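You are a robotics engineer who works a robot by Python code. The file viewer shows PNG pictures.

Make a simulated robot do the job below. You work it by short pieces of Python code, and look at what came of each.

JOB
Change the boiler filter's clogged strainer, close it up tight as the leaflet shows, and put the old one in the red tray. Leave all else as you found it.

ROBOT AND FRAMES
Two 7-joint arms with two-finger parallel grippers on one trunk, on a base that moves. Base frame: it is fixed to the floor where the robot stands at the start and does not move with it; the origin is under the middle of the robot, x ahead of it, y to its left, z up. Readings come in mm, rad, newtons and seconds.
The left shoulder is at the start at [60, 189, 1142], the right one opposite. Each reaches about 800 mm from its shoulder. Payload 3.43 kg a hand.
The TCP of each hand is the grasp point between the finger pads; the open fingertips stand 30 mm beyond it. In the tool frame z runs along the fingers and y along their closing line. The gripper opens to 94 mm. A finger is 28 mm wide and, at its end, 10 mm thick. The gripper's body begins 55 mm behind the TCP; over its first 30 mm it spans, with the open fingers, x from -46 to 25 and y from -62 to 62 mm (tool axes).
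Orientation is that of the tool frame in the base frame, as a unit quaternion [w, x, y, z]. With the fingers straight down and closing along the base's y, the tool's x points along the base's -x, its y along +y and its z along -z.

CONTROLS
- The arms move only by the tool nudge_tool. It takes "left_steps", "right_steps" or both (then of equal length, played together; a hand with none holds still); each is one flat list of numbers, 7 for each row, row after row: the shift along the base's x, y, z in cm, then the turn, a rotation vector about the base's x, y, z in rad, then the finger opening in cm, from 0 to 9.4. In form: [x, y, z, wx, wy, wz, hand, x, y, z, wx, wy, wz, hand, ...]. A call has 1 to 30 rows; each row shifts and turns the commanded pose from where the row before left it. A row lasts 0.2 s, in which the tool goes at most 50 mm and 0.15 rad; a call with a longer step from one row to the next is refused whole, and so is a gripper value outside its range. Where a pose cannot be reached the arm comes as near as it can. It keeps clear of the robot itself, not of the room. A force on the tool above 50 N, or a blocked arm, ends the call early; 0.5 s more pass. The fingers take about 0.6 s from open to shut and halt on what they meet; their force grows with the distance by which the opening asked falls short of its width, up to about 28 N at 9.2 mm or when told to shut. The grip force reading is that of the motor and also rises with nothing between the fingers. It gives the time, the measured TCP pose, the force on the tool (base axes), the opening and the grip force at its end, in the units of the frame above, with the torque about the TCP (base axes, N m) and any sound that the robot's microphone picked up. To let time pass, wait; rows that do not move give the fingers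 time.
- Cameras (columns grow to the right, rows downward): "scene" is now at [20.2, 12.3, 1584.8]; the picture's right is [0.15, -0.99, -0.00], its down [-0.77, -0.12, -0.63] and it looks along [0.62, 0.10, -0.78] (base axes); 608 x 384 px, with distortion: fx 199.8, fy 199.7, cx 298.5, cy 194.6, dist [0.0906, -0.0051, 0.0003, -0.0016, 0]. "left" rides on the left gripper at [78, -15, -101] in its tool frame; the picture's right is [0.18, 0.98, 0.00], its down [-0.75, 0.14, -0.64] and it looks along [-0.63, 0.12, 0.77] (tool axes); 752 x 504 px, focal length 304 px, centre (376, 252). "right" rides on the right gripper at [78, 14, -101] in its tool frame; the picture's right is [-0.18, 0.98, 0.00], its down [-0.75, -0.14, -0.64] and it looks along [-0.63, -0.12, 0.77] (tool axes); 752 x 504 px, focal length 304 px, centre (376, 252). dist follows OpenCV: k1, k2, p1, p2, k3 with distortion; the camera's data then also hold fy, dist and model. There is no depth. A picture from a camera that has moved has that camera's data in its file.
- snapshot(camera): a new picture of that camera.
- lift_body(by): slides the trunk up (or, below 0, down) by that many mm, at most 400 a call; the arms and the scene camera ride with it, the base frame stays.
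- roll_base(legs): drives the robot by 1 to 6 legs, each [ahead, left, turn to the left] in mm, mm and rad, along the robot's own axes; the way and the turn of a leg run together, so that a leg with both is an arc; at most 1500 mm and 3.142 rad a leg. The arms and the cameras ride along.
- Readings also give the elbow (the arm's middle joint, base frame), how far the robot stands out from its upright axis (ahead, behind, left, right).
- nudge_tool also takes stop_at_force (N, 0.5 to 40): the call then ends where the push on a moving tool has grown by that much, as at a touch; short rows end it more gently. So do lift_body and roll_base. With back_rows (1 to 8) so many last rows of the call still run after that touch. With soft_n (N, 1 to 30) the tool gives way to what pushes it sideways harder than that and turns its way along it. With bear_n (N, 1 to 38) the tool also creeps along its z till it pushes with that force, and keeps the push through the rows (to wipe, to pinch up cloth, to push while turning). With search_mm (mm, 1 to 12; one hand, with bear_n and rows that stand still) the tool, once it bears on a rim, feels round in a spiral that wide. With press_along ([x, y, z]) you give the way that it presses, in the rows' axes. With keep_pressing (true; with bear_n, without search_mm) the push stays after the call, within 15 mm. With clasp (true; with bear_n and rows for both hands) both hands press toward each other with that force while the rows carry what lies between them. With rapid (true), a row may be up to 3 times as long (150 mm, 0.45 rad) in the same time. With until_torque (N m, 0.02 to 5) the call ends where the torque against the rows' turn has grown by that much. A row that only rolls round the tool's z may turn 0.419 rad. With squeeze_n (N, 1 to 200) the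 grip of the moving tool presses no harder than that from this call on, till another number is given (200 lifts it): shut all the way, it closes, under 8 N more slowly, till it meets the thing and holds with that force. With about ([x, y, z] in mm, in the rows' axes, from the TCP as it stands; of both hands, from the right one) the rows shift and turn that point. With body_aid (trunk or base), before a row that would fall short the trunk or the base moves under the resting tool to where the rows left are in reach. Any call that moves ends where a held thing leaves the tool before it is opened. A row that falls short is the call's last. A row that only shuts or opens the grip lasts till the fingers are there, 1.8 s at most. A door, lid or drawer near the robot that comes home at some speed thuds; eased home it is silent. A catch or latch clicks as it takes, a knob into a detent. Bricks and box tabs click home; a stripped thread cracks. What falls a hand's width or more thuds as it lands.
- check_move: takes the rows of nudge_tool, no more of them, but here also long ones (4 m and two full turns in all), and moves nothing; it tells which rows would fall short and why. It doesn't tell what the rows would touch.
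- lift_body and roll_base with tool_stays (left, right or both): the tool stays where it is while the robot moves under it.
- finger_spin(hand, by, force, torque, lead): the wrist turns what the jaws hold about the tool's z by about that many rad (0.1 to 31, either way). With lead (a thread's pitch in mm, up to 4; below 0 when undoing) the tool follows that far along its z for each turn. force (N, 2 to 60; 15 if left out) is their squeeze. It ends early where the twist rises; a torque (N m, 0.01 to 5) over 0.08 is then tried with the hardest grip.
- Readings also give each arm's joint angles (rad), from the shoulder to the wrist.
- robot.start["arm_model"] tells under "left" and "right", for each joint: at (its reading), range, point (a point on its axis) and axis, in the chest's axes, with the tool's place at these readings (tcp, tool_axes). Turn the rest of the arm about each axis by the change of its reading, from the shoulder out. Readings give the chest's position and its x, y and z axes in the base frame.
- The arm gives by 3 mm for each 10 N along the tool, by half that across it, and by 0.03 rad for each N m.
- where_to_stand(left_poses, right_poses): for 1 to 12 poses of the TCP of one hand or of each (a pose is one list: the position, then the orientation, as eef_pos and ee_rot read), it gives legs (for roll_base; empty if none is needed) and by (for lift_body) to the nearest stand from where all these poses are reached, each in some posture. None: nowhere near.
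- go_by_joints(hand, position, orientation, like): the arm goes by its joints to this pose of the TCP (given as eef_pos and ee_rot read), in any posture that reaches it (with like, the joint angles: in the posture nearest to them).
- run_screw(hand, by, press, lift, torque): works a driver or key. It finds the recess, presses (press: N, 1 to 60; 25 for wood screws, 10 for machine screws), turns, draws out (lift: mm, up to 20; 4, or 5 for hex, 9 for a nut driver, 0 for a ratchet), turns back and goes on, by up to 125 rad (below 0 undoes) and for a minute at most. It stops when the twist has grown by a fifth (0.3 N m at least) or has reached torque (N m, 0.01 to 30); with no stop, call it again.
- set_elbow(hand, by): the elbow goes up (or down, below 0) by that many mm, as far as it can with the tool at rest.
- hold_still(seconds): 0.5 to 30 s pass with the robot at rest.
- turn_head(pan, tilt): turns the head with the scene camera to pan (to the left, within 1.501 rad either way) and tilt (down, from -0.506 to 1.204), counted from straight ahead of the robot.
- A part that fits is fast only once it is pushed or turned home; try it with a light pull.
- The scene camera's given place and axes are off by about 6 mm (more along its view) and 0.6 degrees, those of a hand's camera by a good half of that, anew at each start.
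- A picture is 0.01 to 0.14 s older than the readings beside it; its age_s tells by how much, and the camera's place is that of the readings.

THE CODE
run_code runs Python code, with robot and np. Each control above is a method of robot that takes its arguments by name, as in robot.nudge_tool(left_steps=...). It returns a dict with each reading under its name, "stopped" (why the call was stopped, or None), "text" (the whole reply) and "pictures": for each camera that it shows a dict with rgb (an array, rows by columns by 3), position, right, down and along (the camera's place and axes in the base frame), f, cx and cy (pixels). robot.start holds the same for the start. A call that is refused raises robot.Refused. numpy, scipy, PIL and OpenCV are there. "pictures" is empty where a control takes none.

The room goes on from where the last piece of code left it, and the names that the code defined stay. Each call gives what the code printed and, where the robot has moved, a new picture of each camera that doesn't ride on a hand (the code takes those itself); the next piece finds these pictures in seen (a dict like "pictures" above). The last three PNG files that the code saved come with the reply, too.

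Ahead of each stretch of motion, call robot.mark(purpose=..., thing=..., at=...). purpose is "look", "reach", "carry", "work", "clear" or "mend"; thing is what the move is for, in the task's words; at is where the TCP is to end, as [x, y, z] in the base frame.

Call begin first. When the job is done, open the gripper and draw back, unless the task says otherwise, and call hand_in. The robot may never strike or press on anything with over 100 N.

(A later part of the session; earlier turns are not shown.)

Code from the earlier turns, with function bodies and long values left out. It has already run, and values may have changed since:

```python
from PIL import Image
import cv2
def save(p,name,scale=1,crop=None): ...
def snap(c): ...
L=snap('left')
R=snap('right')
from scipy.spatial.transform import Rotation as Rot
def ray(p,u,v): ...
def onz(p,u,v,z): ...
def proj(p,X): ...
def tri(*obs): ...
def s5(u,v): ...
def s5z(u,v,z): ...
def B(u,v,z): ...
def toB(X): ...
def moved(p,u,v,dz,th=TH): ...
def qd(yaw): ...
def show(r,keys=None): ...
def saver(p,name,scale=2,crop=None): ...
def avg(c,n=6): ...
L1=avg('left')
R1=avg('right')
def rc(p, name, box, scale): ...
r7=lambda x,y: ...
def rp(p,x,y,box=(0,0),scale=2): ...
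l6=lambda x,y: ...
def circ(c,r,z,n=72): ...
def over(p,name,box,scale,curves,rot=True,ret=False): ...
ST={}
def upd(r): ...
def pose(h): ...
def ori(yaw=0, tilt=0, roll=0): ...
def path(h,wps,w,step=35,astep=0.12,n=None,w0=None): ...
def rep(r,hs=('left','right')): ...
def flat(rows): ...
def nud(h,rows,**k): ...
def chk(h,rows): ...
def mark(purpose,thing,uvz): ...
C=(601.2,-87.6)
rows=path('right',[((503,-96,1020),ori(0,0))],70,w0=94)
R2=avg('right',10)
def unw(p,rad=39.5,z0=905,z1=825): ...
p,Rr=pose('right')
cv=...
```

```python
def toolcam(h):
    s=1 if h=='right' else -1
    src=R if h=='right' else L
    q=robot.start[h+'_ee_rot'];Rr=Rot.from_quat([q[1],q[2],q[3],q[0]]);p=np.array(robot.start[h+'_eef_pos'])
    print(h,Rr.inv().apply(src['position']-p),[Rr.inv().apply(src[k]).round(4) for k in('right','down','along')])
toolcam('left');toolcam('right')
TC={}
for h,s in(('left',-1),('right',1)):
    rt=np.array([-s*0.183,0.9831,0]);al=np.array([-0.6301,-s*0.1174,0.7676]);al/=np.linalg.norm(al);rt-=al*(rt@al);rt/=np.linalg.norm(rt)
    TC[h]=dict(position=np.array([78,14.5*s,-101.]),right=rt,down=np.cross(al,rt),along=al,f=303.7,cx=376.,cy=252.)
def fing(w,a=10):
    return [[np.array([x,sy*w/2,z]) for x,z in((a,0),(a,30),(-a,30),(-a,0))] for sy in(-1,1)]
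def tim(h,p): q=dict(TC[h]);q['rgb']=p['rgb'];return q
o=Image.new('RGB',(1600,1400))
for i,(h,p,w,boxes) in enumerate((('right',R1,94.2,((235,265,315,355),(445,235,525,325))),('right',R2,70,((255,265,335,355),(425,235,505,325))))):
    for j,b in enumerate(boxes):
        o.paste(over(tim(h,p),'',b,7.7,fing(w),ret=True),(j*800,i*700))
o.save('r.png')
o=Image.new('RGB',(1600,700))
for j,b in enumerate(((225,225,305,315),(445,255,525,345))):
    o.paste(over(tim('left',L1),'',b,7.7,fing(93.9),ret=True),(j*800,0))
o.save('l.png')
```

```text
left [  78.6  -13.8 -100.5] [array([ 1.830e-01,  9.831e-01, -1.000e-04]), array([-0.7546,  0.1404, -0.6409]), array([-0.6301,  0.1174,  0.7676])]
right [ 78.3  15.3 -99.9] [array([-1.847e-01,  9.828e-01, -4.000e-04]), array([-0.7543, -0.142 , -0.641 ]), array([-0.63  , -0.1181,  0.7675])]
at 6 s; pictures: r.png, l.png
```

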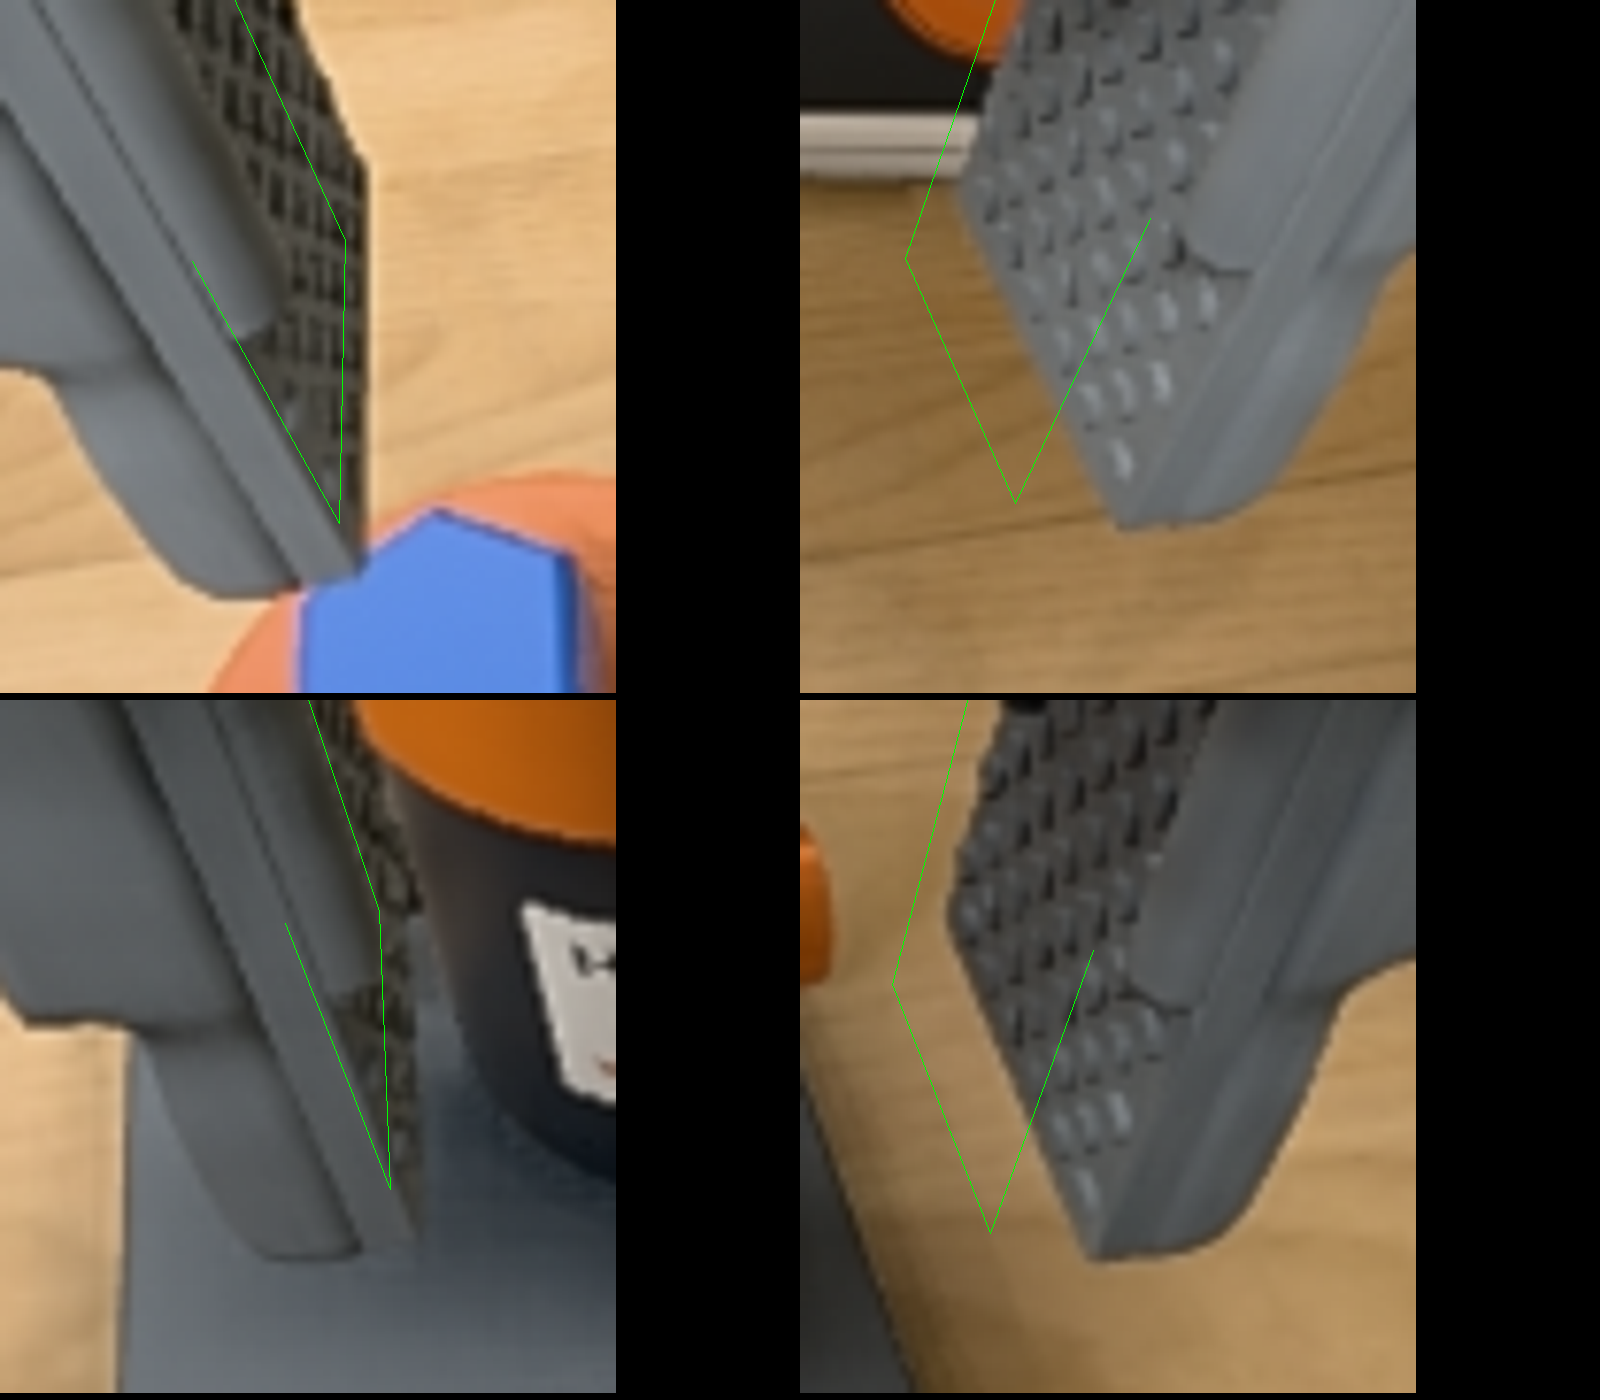

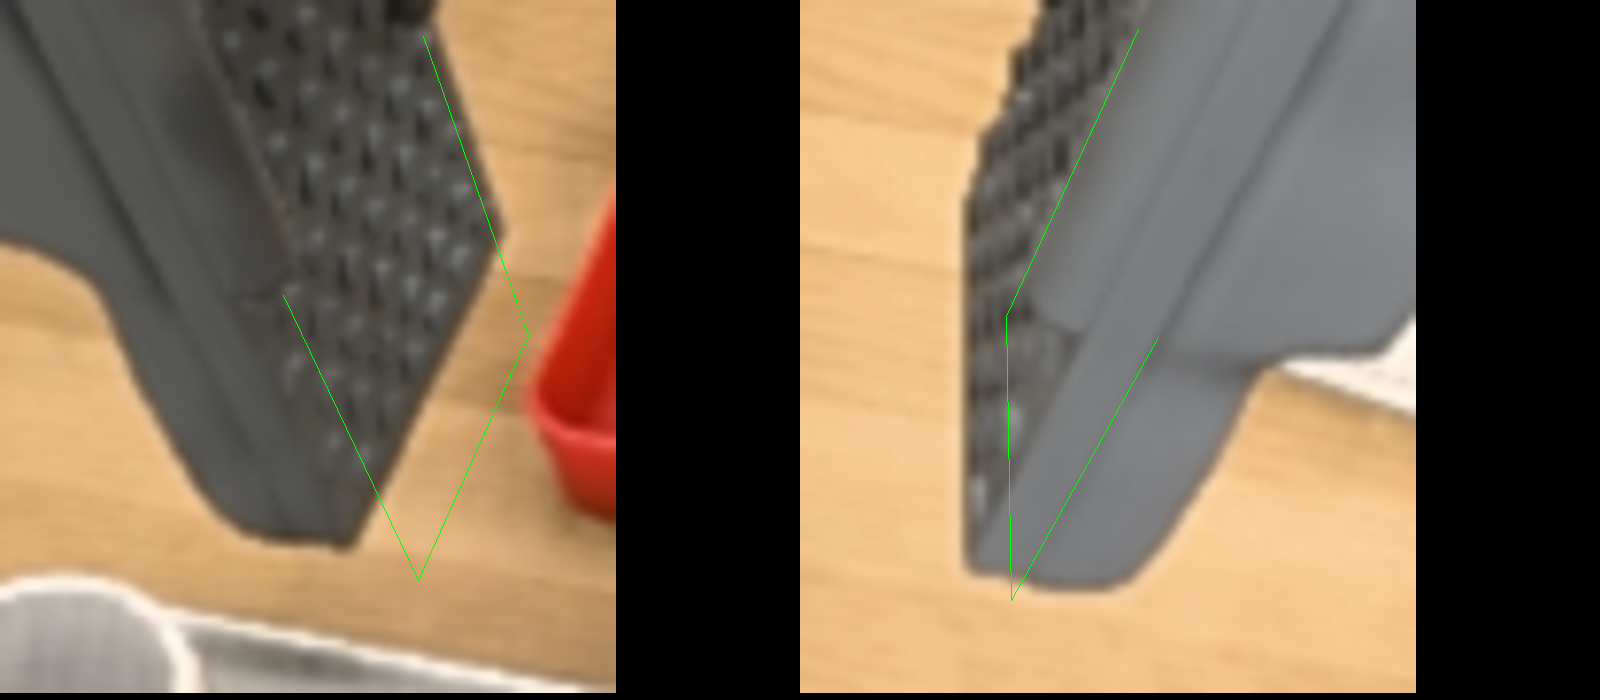

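```python
from scipy.optimize import least_squares
def adj(p,x):
    Rc=np.array([p['right'],p['down'],p['along']],float).T
    q=dict(p);q['position']=np.array(p['position'])+Rc@x[:3]
    Rn=Rc@Rot.from_rotvec(x[3:6]).as_matrix()
    q['right'],q['down'],q['along']=Rn.T;return q
def px(x,y,box=(0,0),scale=2): return np.array([752-(box[0]+x/scale),504-(box[1]+y/scale)])
FO=[('right',94.2,1,-1,px(367,170,(235,265),7.7)),('right',94.2,1,1,px(360,575,(235,265),7.7)),
('right',94.2,-1,-1,px(160,195,(445,235),7.7)),('right',94.2,-1,1,px(320,528,(445,235),7.7)),
('right',70,1,1,px(420,550,(255,265),7.7)),
('right',70,-1,-1,px(148,215,(425,235),7.7)),('right',70,-1,1,px(292,560,(425,235),7.7)),
('left',93.9,1,-1,px(505,232,(225,225),7.7)),('left',93.9,1,1,px(350,548,(225,225),7.7)),
('left',93.9,-1,-1,px(165,205,(445,255),7.7)),('left',93.9,-1,1,px(168,572,(445,255),7.7))]
for h in TC: TC[h]['position']=np.array([78.,14.4 if h=='right' else -14.6,-100.6])
a7=lambda x,y:px(x,y,(230,310),7);a6=lambda x,y:px(x,y,(260,170),6);b6=lambda x,y:px(x,y,(470,410),6);b5=lambda x,y:px(x,y,(520,130),5);raw=lambda x,y:np.array([x/2,y/2])
IM={'L':('left',L),'R':('right',R),'L1':('left',L1),'R1':('right',R1),'R2':('right',R2)}
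W={'FL':{'R1':a7(150,1130),'R2':a6(62,1190),'L':raw(650,389),'R':raw(1147,455)},
'FR':{'R1':a7(1145,908),'R2':a6(1101,988),'L':raw(412,386),'R':raw(909,511)},
'BL':{'L1':b6(80,110),'L':raw(662,513)},
'h0':{'L1':b6(1135,333),'R1':a7(432,147)},'h1':{'L1':b6(1297,445),'R1':a7(556,186)},'h2':{'L1':b6(1027,392),'R1':a7(308,222)},
'hb':{'R1':a7(465,470),'R2':a6(475,153)},
'n1':{'R1':a7(893,540),'R2':a6(862,555)},'n2':{'R1':a7(980,525),'R2':a6(946,540)},
'lf1':{'L1':b5(372,885),'R1':px(716,470)},'lf2':{'L1':b5(762,995),'R1':px(836,468)},'lf3':{'L1':b5(585,1032),'R1':px(797,498)},
'lf4':{'L1':b5(828,1103),'R1':px(867,498)},'lf5':{'L1':b5(1018,840),'R1':px(874,395)},
}
def BA(W,FO,verbose=True):
    names=list(W)
    X0=[tri(*[(IM[k][1],*W[n][k]) for k in W[n]])[0] for n in names]
    def res(x):
        cam={'left':x[:6],'right':x[6:12]};d,a,zt=x[12:15];sh=x[15:18];out=[]
        for h in cam: out+=list(cam[h][:3]/3)+list(cam[h][3:]/0.005)
        out+=[d/1.0,(a-14)/.5,(zt-30)/.7,sh[0]/1.5,sh[1]/1.5,sh[2]/1]
        for h,w,sy,sx,uv in FO: out+=list((proj(adj(TC[h],cam[h]),[sx*a,sy*(w/2+d),zt])-uv)/0.8)
        Q={k:adj(IM[k][1],cam[IM[k][0]]) for k in IM}
        for i,n in enumerate(names):
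            for k,uv in W[n].items():
                out+=list((proj(Q[k],x[18+3*i:21+3*i]+(sh if k in('L','R') else 0))-uv)/(1.2 if k in('L','R') else 0.6))
        return np.array(out)
    s=least_squares(res,np.r_[np.zeros(12),0,14,30,0,0,0,np.ravel(X0)],loss='soft_l1')
    x=s.x;cov=np.linalg.inv(s.jac.T@s.jac)
    print(x[:18].round(4));print('sd',np.sqrt(np.diag(cov))[:18].round(4));print(s.fun.round(1))
    for i,n in enumerate(names): print(n,toB(x[18+3*i:21+3*i]).round(1),np.sqrt(np.diag(cov))[18+3*i:21+3*i].round(1))
    return {'left':x[:6],'right':x[6:12]}
np.set_printoptions(suppress=True,linewidth=160)
CAL=BA(W,FO)
```

```text
[-3.0909 -4.3516 -3.2044 -0.0022  0.0021 -0.0021  2.4296 -1.2631  2.3415  0.0003  0.0055  0.0035  1.0684 13.708  29.8843 -0.4109 -0.2055 -0.1663]
sd [0.6033 0.8374 2.166  0.004  0.0033 0.0023 0.6931 0.7558 2.2108 0.0032 0.0043 0.0021 0.6539 0.2439 0.7024 1.2696 0.8693 0.9594]
[-1.  -1.5 -1.1 -0.4  0.4 -0.4  0.8 -0.4  0.8  0.1  1.1  0.7  1.1 -0.6 -0.2 -0.3 -0.1 -0.2 -0.  -1.2 -0.3  0.5  0.1  0.7 -0.3 -0.4  0.1  2.4  0.2 -0.2  0.2
 -0.4  0.2  0.4  0.  -0.5 -0.2  0.3  0.1 -0.7  0.3 -0.3 -0.2  0.5 -0.1  0.2 -0.1 -2.1  0.3  0.7 -0.3 -1.5 -0.   0.4  0.3  1.2  0.  -0.  -0.   0.   0.2 -0.3
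 -0.   0.4 -0.   0.1  0.  -0.1 -0.4  1.   0.1 -1.9  0.5  0.1 -0.3 -0.1 -0.6 -0.2  0.5  0.2  0.4  0.1 -0.3 -0.1  0.  -0.1 -0.   0.1 -0.   0.1  0.  -0.2 -0.1
  0.2  0.  -0.2  0.1 -0.3 -0.   0.4  0.1 -0.3 -0.1  0.4]
FL [538.3  -0.4 831.8] [1.8 1.  3.5]
FR [ 539.2 -169.5  830.7] [1.8 1.1 3.5]
BL [656.4  -1.7 829.5] [2.3 1.6 5. ]
h0 [ 615.3  -85.4 1008.4] [1.5 0.7 2.5]
h1 [ 606.7 -100.8 1008.3] [1.5 0.7 2.5]
h2 [ 606.6  -69.9 1008.5] [1.6 0.7 2.5]
hb [580.3 -84.7 989.1] [1.5 0.5 2.1]
n1 [ 588.8 -136.2  895.1] [1.9 0.8 2.8]
n2 [ 588.7 -150.   895.4] [1.9 0.9 2.7]
lf1 [ 857.4 -174.8  861.7] [4.1 1.9 4.5]
lf2 [ 839.1 -282.   861.3] [4.4 2.7 4.8]
lf3 [ 831.9 -245.3  835.7] [4.2 2.4 5. ]
lf4 [ 818.9 -308.4  837.8] [4.5 3.  5.3]
lf5 [ 863.9 -316.6  921.3] [4.7 2.9 4.3]
at 6 s; pictures: none, as the robot has not moved
```

```python
def cal(h,p): return adj(p,CAL[h])
C=(597.8,-85.2)
cv=[circ(C,17.6,1008.4,6),circ(C,17.6,989,6),circ(C,25,987),circ(C,25,969),circ(C,42.5,965),circ(C,42.5,922),circ(C,39.5,831)]
o=Image.new('RGB',(1900,1100))
o.paste(over(cal('right',R2),'',(260,170,460,390),5,cv,ret=True),(0,0))
o.paste(over(cal('right',R1),'',(230,310,410,480),5,cv,ret=True),(1000,0))
o.save('r.png')
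over(cal('left',L1),'l.png',(470,410,710,504),6,cv)
```

```text
at 6 s; pictures: r.png, l.png
```

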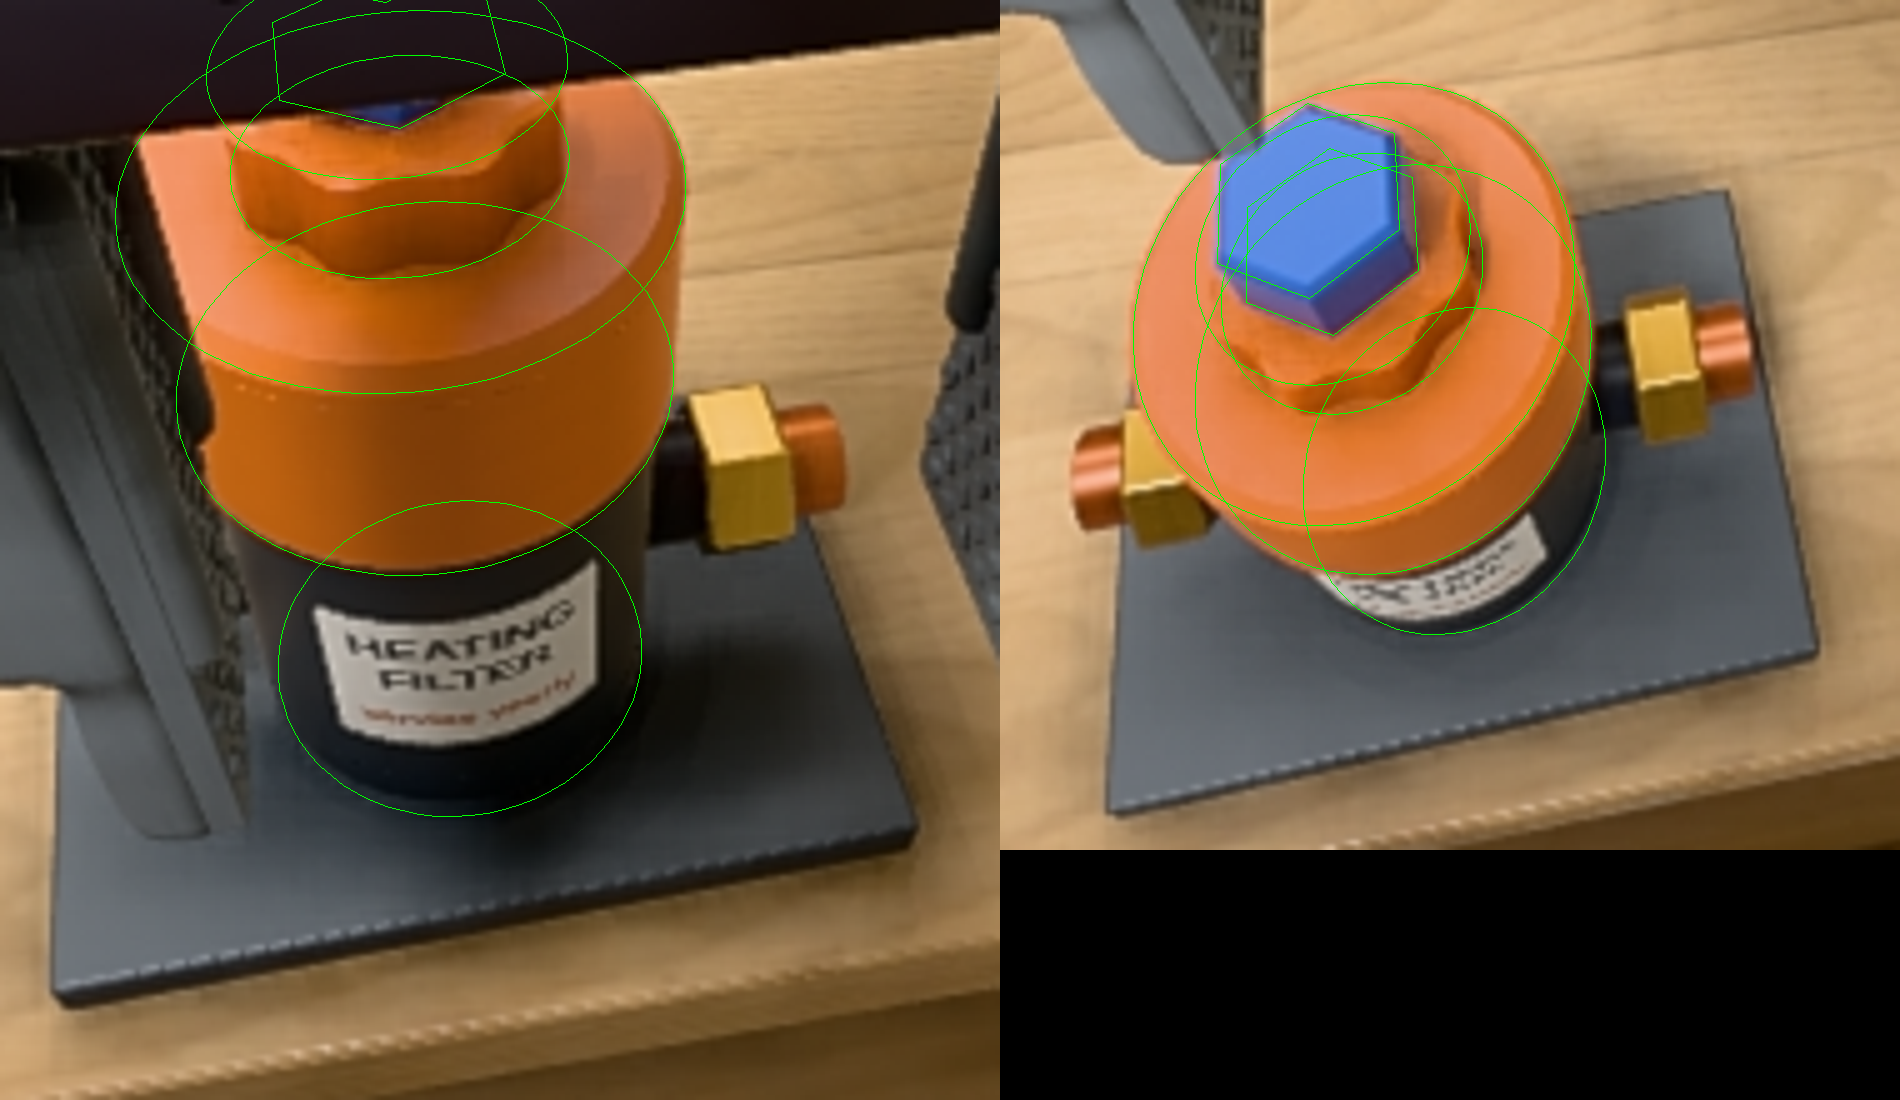

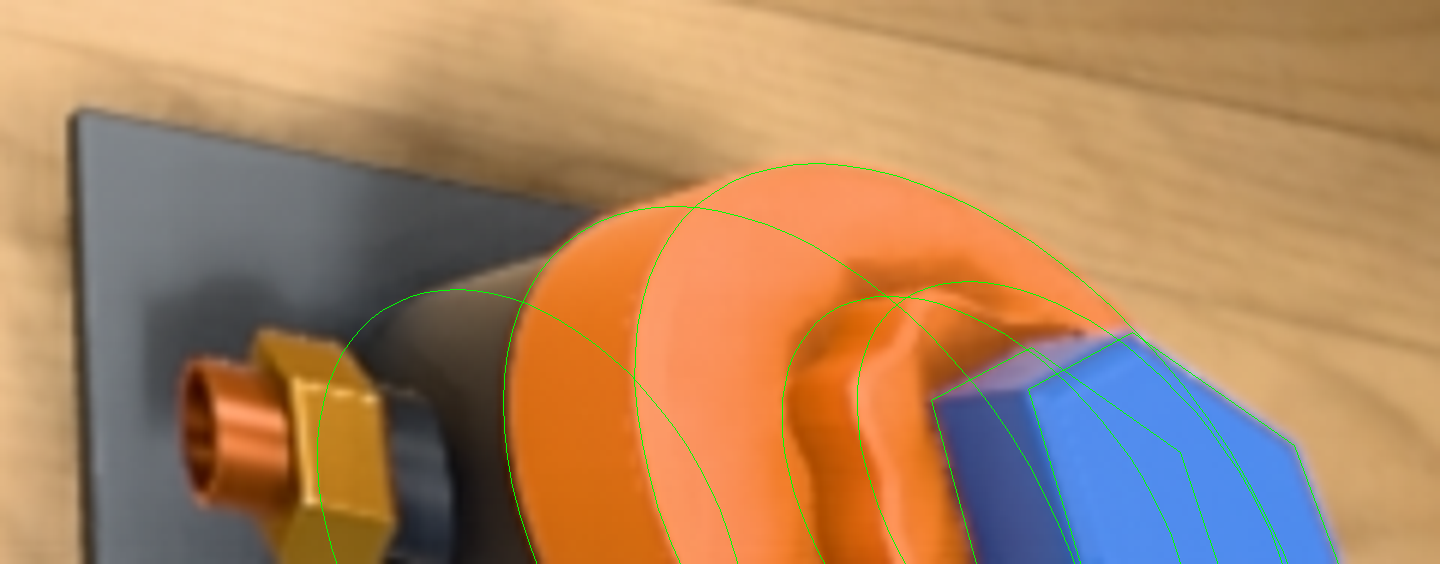

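```python
mark('reach','blue hex head of the magnet rod',(*C,1022))
rows=path('right',[((555,-87,1027),ori()),((*C,1022.5),ori())],48,w0=70,step=28)
nud('right',rows)
R3=avg('right',4)
over(cal('right',R3),'r.png',(260,200,500,440),5,cv)
```

```text
t 7.7 stopped: None
  right uvz [ 599.2  -85.4 1022.3] yaw -0.003 z [ 0.004 -0.    -1.   ] F [-0.6 -0.3 -0.1] M [0.03 0.01 0.01] w 47.9 g 0.1 q [-0.342, 0.269, 0.51, 1.986, -0.005, 0.374, 0.349]
  > right joints allow a turn about the tool's z of: [2.618, -3.316]
at 8 s; pictures: scene, r.png
```

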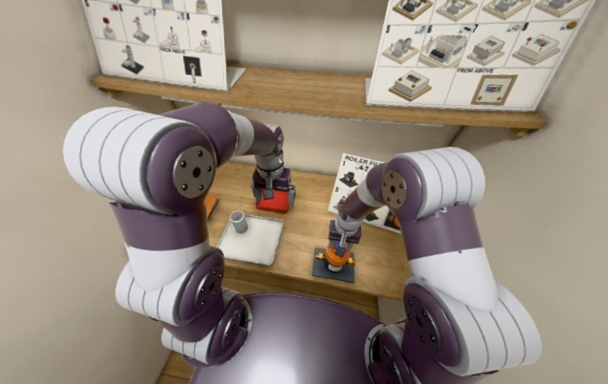

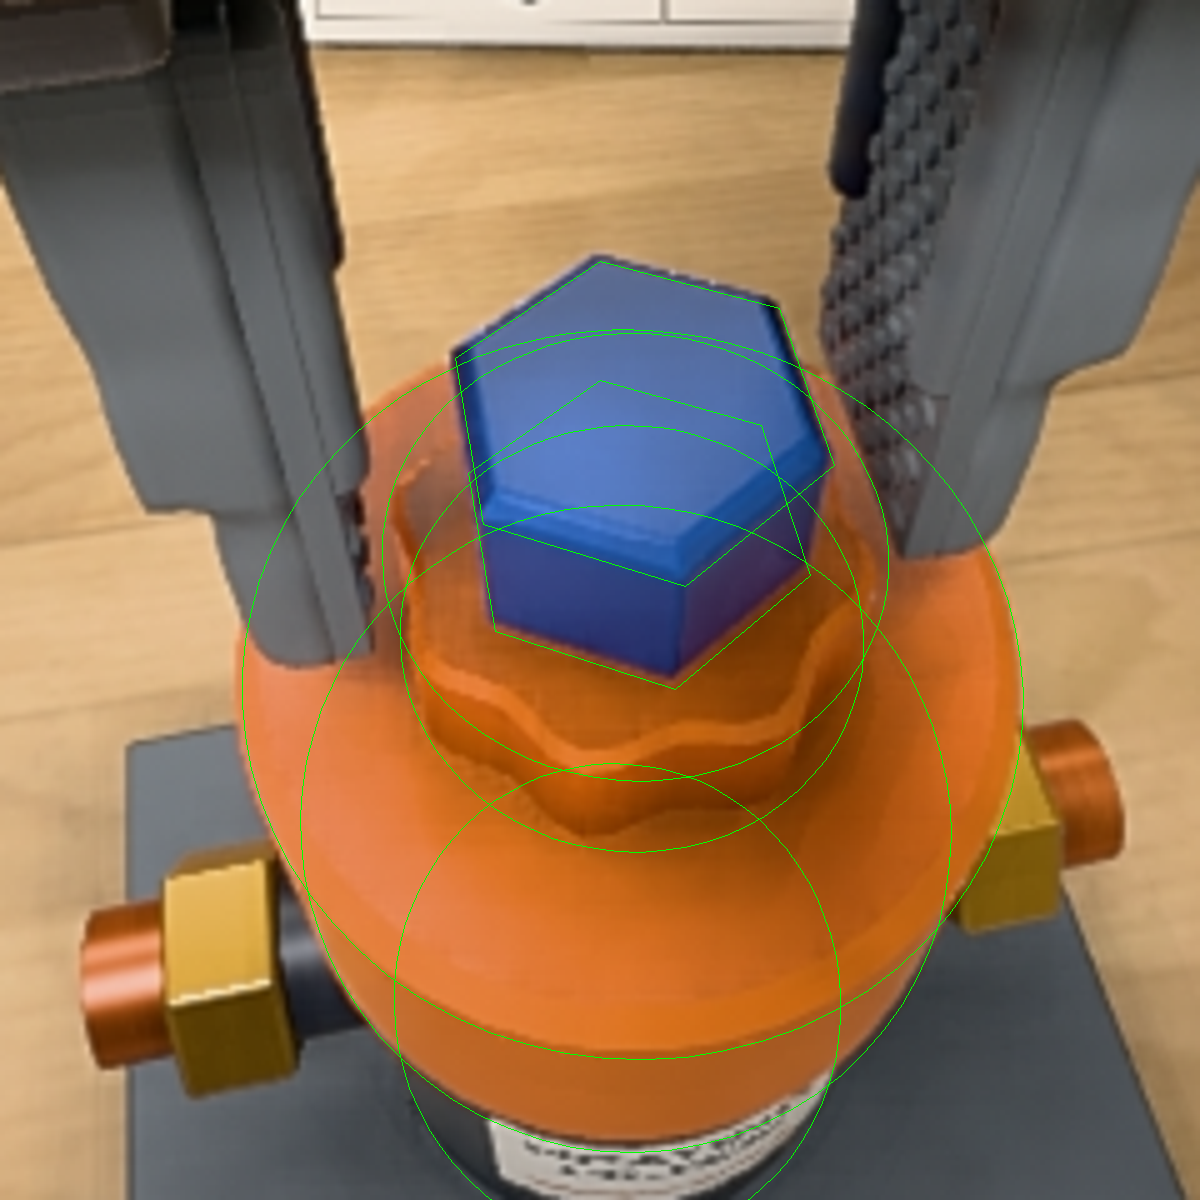

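```python
mark('work','undo the blue magnet rod',(*C,1022))
d=(B(598.3,-85.2,1022)-pose('right')[0])/10
r=nud('right',[[*d,0,0,0,3.6],[0,0,0,0,0,0,0]])
r=nud('right',[[0,0,0,0,0,0.05,0]]*3,until_torque=1.0)
```

```text
t 8.4 stopped: None
  right uvz [ 598.9  -84.4 1022.7] yaw 0.003 z [ 0.004 -0.002 -1.   ] F [ 0.4 -0.1  0.5] M [-0.03 -0.04  0.04] w 30.5 g 27.8 q [-0.346, 0.267, 0.51, 1.988, -0.007, 0.374, 0.347]
  > right joints allow a turn about the tool's z of: [2.618, -3.316]
t 9.5 stopped: None
  right uvz [ 597.3  -84.8 1024.9] yaw 0.152 z [ 0.004 -0.    -1.   ] F [ 0.9 -0.4 -0.9] M [-0.01 -0.03 -0.02] w 30.5 g 28.1 q [-0.346, 0.262, 0.511, 1.993, -0.005, 0.372, 0.195]
  > right joints allow a turn about the tool's z of: [2.793, -3.142]
at 9 s; pictures: scene
```

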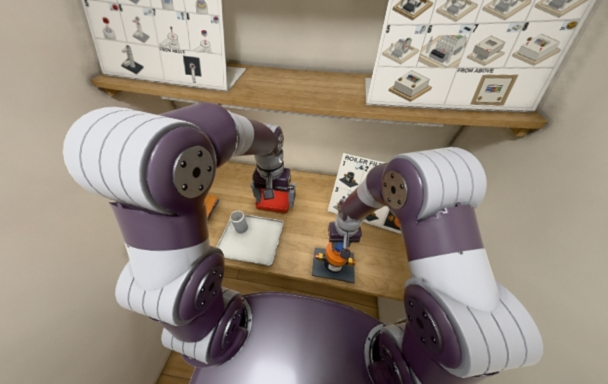

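```python
R4=avg('right',2)
mark('work','draw the blue magnet rod out',(*C,1045))
r=nud('right',[[0,0,0.5,0,0,0,0]]*4,stop_at_force=10)
R5=avg('right',3)
o=Image.new('RGB',(1920,960))
o.paste(over(cal('right',R4),'',(260,200,500,440),4,cv,ret=True),(0,0))
o.paste(over(cal('right',R5),'',(260,200,500,440),4,cv,ret=True),(960,0));o.save('r.png')
```

```text
t 10.7 stopped: None
  right uvz [ 597.9  -83.  1045.6] yaw 0.152 z [ 0.004 -0.    -1.   ] F [ 0.4  0.1 -1.6] M [-0.06  0.   -0.02] w 30.5 g 28.3 q [-0.346, 0.215, 0.478, 2.007, -0.005, 0.438, 0.195]
  > right joints allow a turn about the tool's z of: [2.793, -3.142]
at 11 s; pictures: scene, r.png
```

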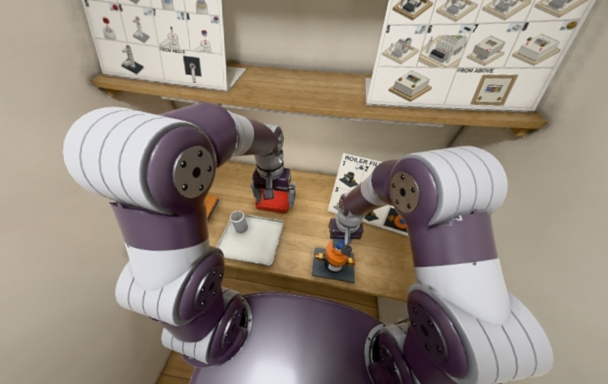

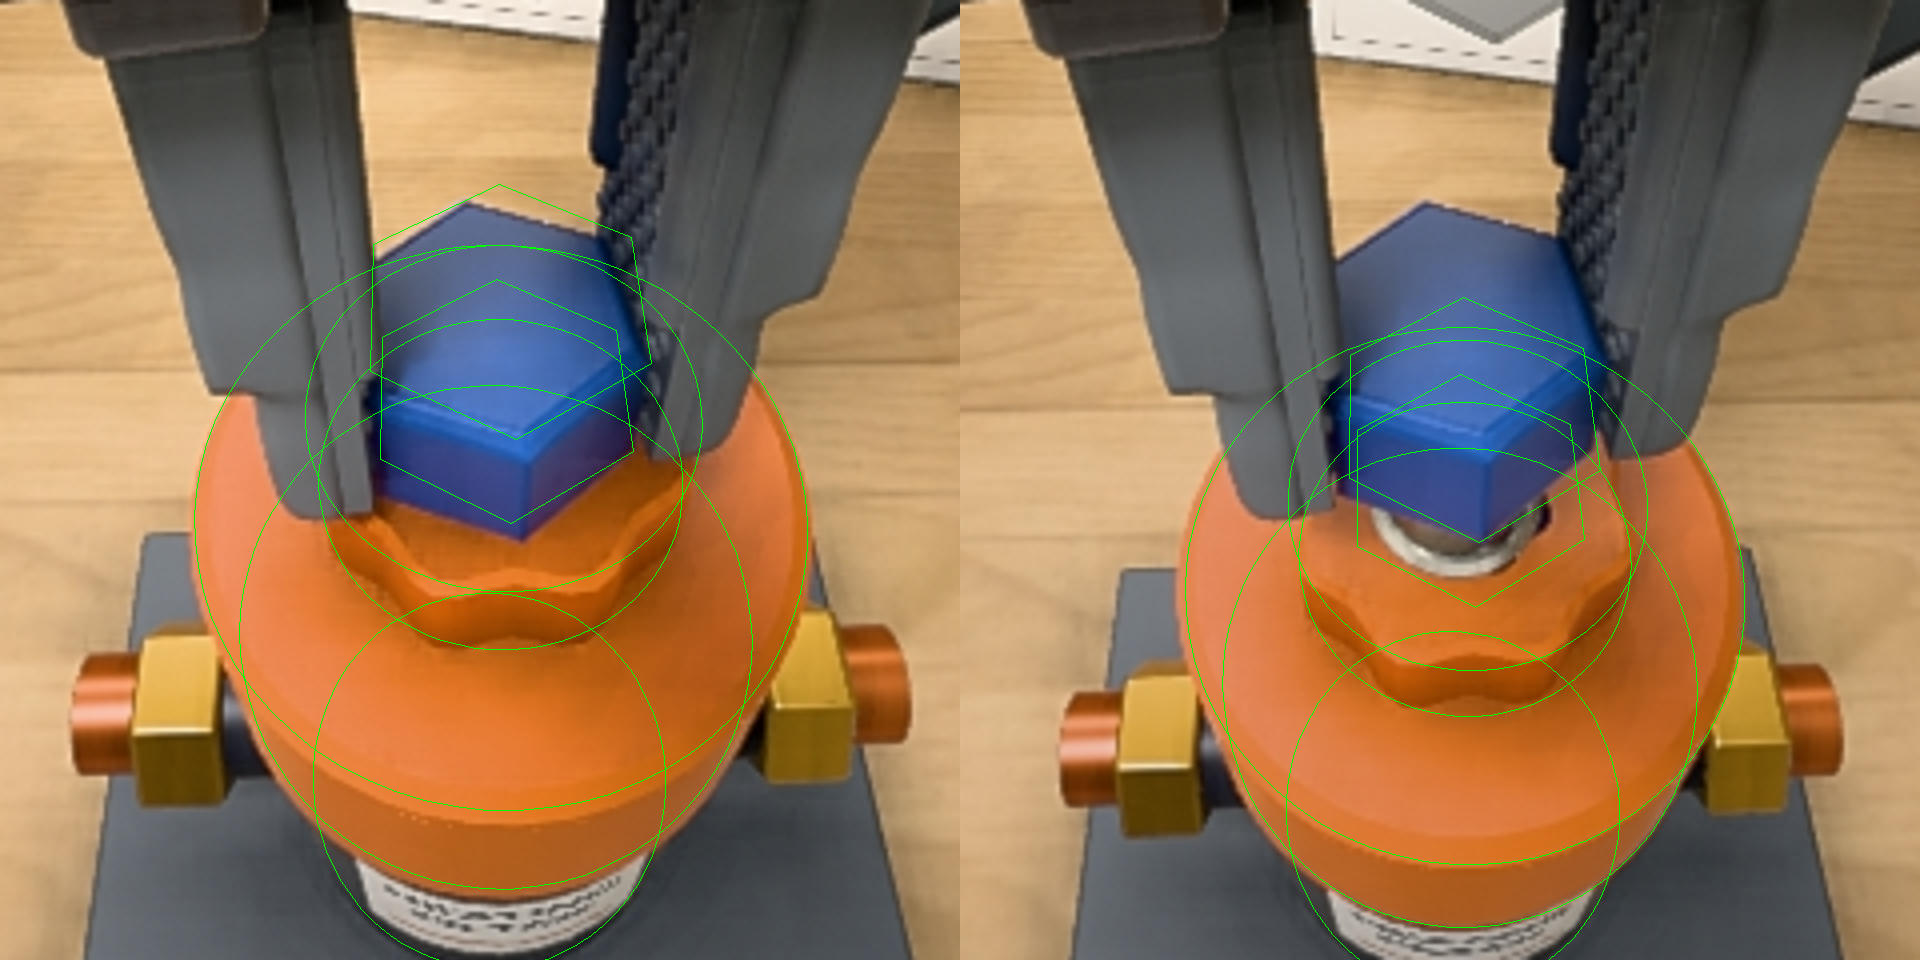

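```python
rows=np.array([[0,0,d,0,0,0,0] for d in (1,2,2.5,2.5,2.5,2,1.2)])
chk('right',rows)
mark('carry','blue magnet rod',(*C,1183))
r=nud('right',rows)
R6=avg('right',4);L2=avg('left',4)
saver(R6,'r.png');saver(L2,'l.png')
```

```text
every row is in reach
t 12.6 stopped: None
  right uvz [ 598.5  -84.7 1180.5] yaw 0.152 z [ 0.002 -0.    -1.   ] F [ 0.3  0.7 -2. ] M [0.01 0.01 0.  ] w 30.5 g 27.4 q [-0.344, 0.003, 0.264, 1.977, -0.002, 0.894, 0.19]
  > right joints allow a turn about the tool's z of: [2.793, -3.142]
at 13 s; pictures: scene, r.png, l.png
```

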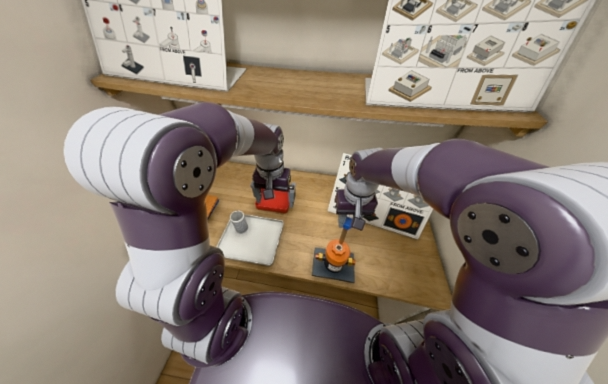

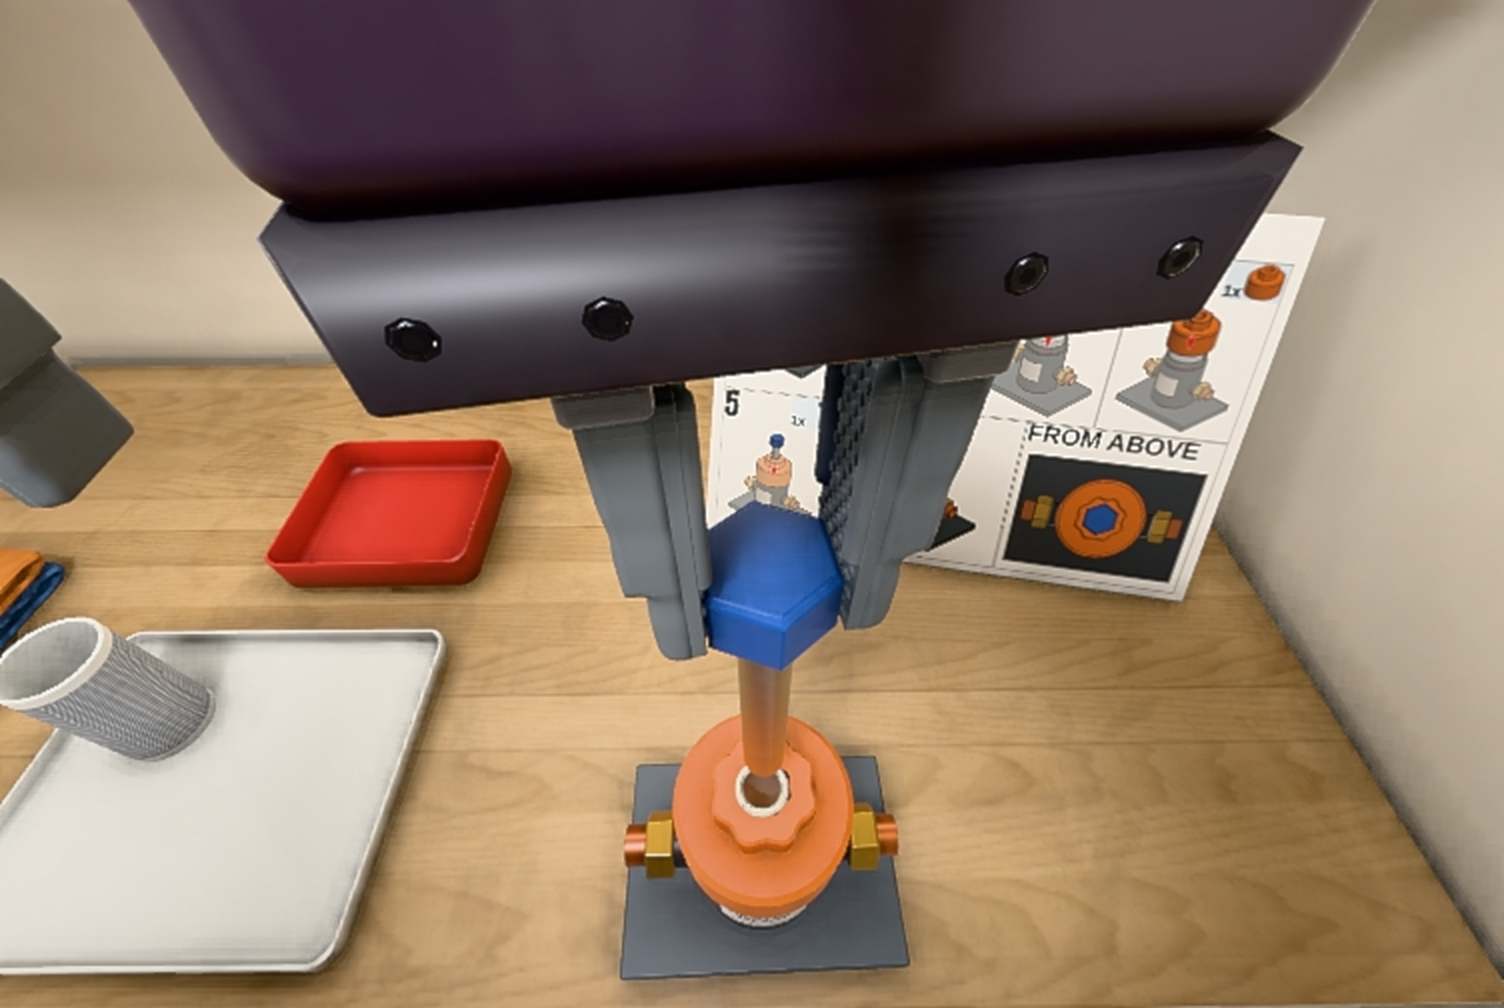

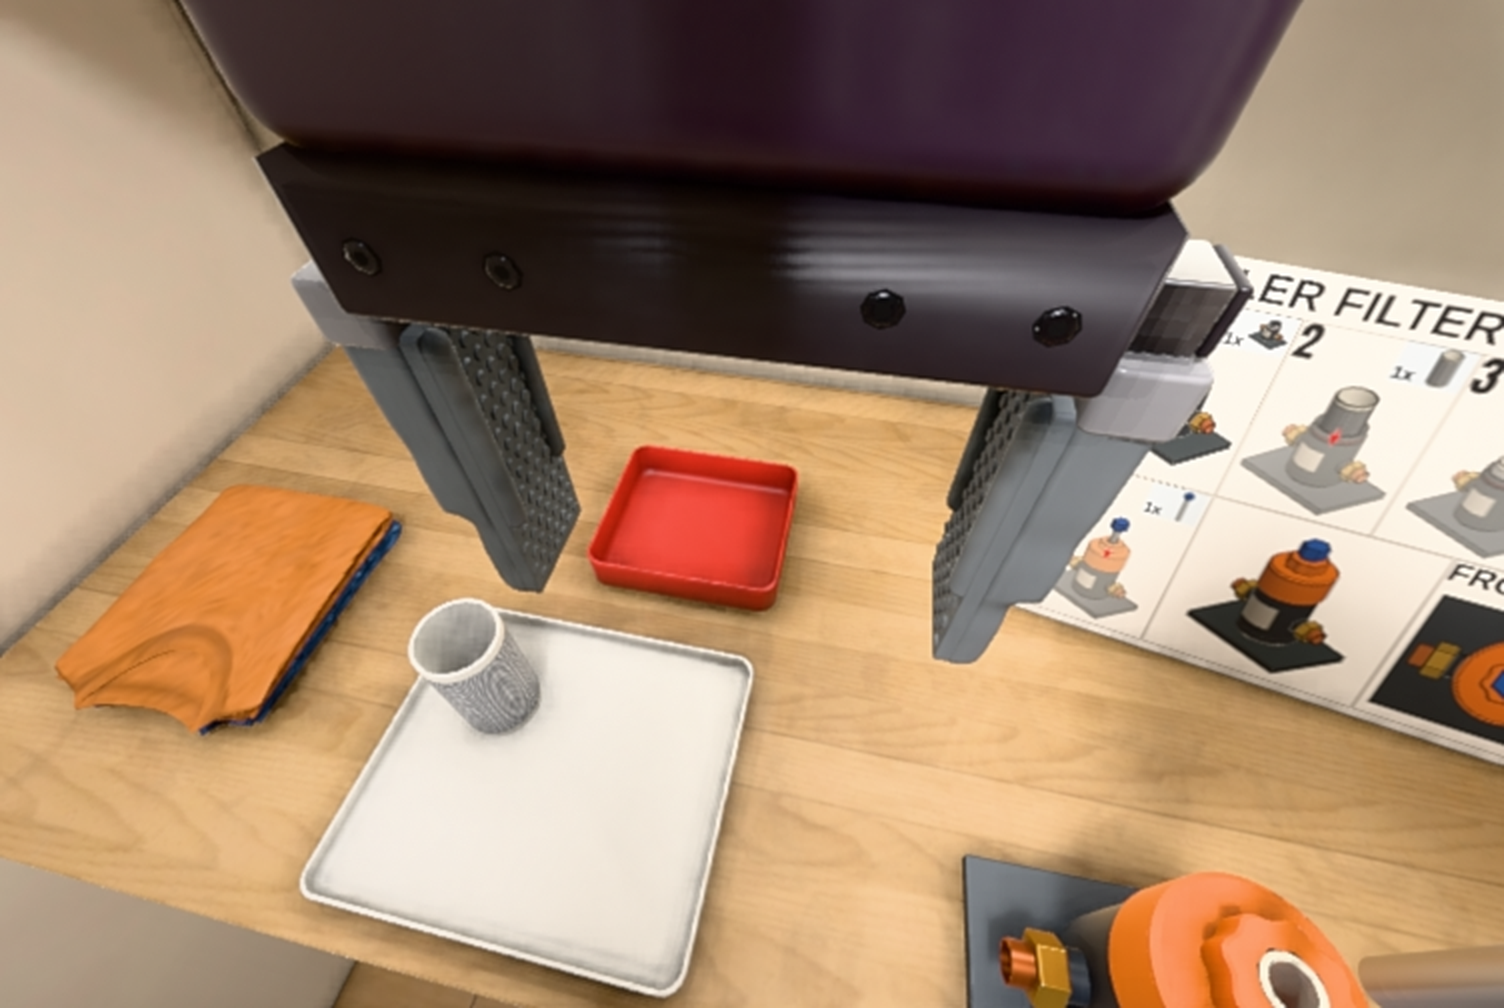

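```python
cR6=cal('right',R6);cL2=cal('left',L2);cL1=cal('left',L1)
def T2(a,b,pa=None,pb=None):
    X,e=tri((pa or cL2,*px(*a)),(pb or cR6,*px(*b)));return toB(X).round(1),e
print('rod tip',T2((1372,972),(764,758)))
print('sleeve mouth',T2((1290,982),(762,790)))
print('strainer top',T2((457,642),(55,662)))
print('strainer base',T2((503,700),(170,722)))
print('red FL,FR,BR,BL',T2((589,556),(267,558)),T2((775,592),(473,560)),T2((797,468),(505,442)),T2((640,447),(333,442)))
print('white BR',T2((750,662),(440,633)),'FR',T2((678,992),(322,968)))
rc(R6,'r.png',(320,340,440,470),9)
rc(L2,'l.png',(190,290,290,380),10)
rc(R6,'s.png',(0,295,120,390),10)
```

```text
rod tip (array([ 599.2,  -84.2, 1029.4]), [2.0, 2.0])
sleeve mouth (array([598. , -83.6, 987.9]), [1.6, 1.6])
strainer top (array([699.5, 350.3, 929.6]), [1.1, 1.1])
strainer base (array([699.2, 351.1, 831.6]), [0.5, 0.5])
red FL,FR,BR,BL (array([822.7, 319.1, 863.9]), [1.2, 1.2]) (array([828. , 156.5, 845.3]), [0.9, 0.9]) (array([967.4, 157.9, 853.6]), [0.3, 0.3]) (array([951.4, 312.5, 872.5]), [1.4, 1.4])
white BR (array([760.8, 165.9, 842.5]), [0.1, 0.1]) FR (array([549.6, 168.3, 845.1]), [1.9, 1.9])
at 13 s; pictures: r.png, l.png, s.png
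```

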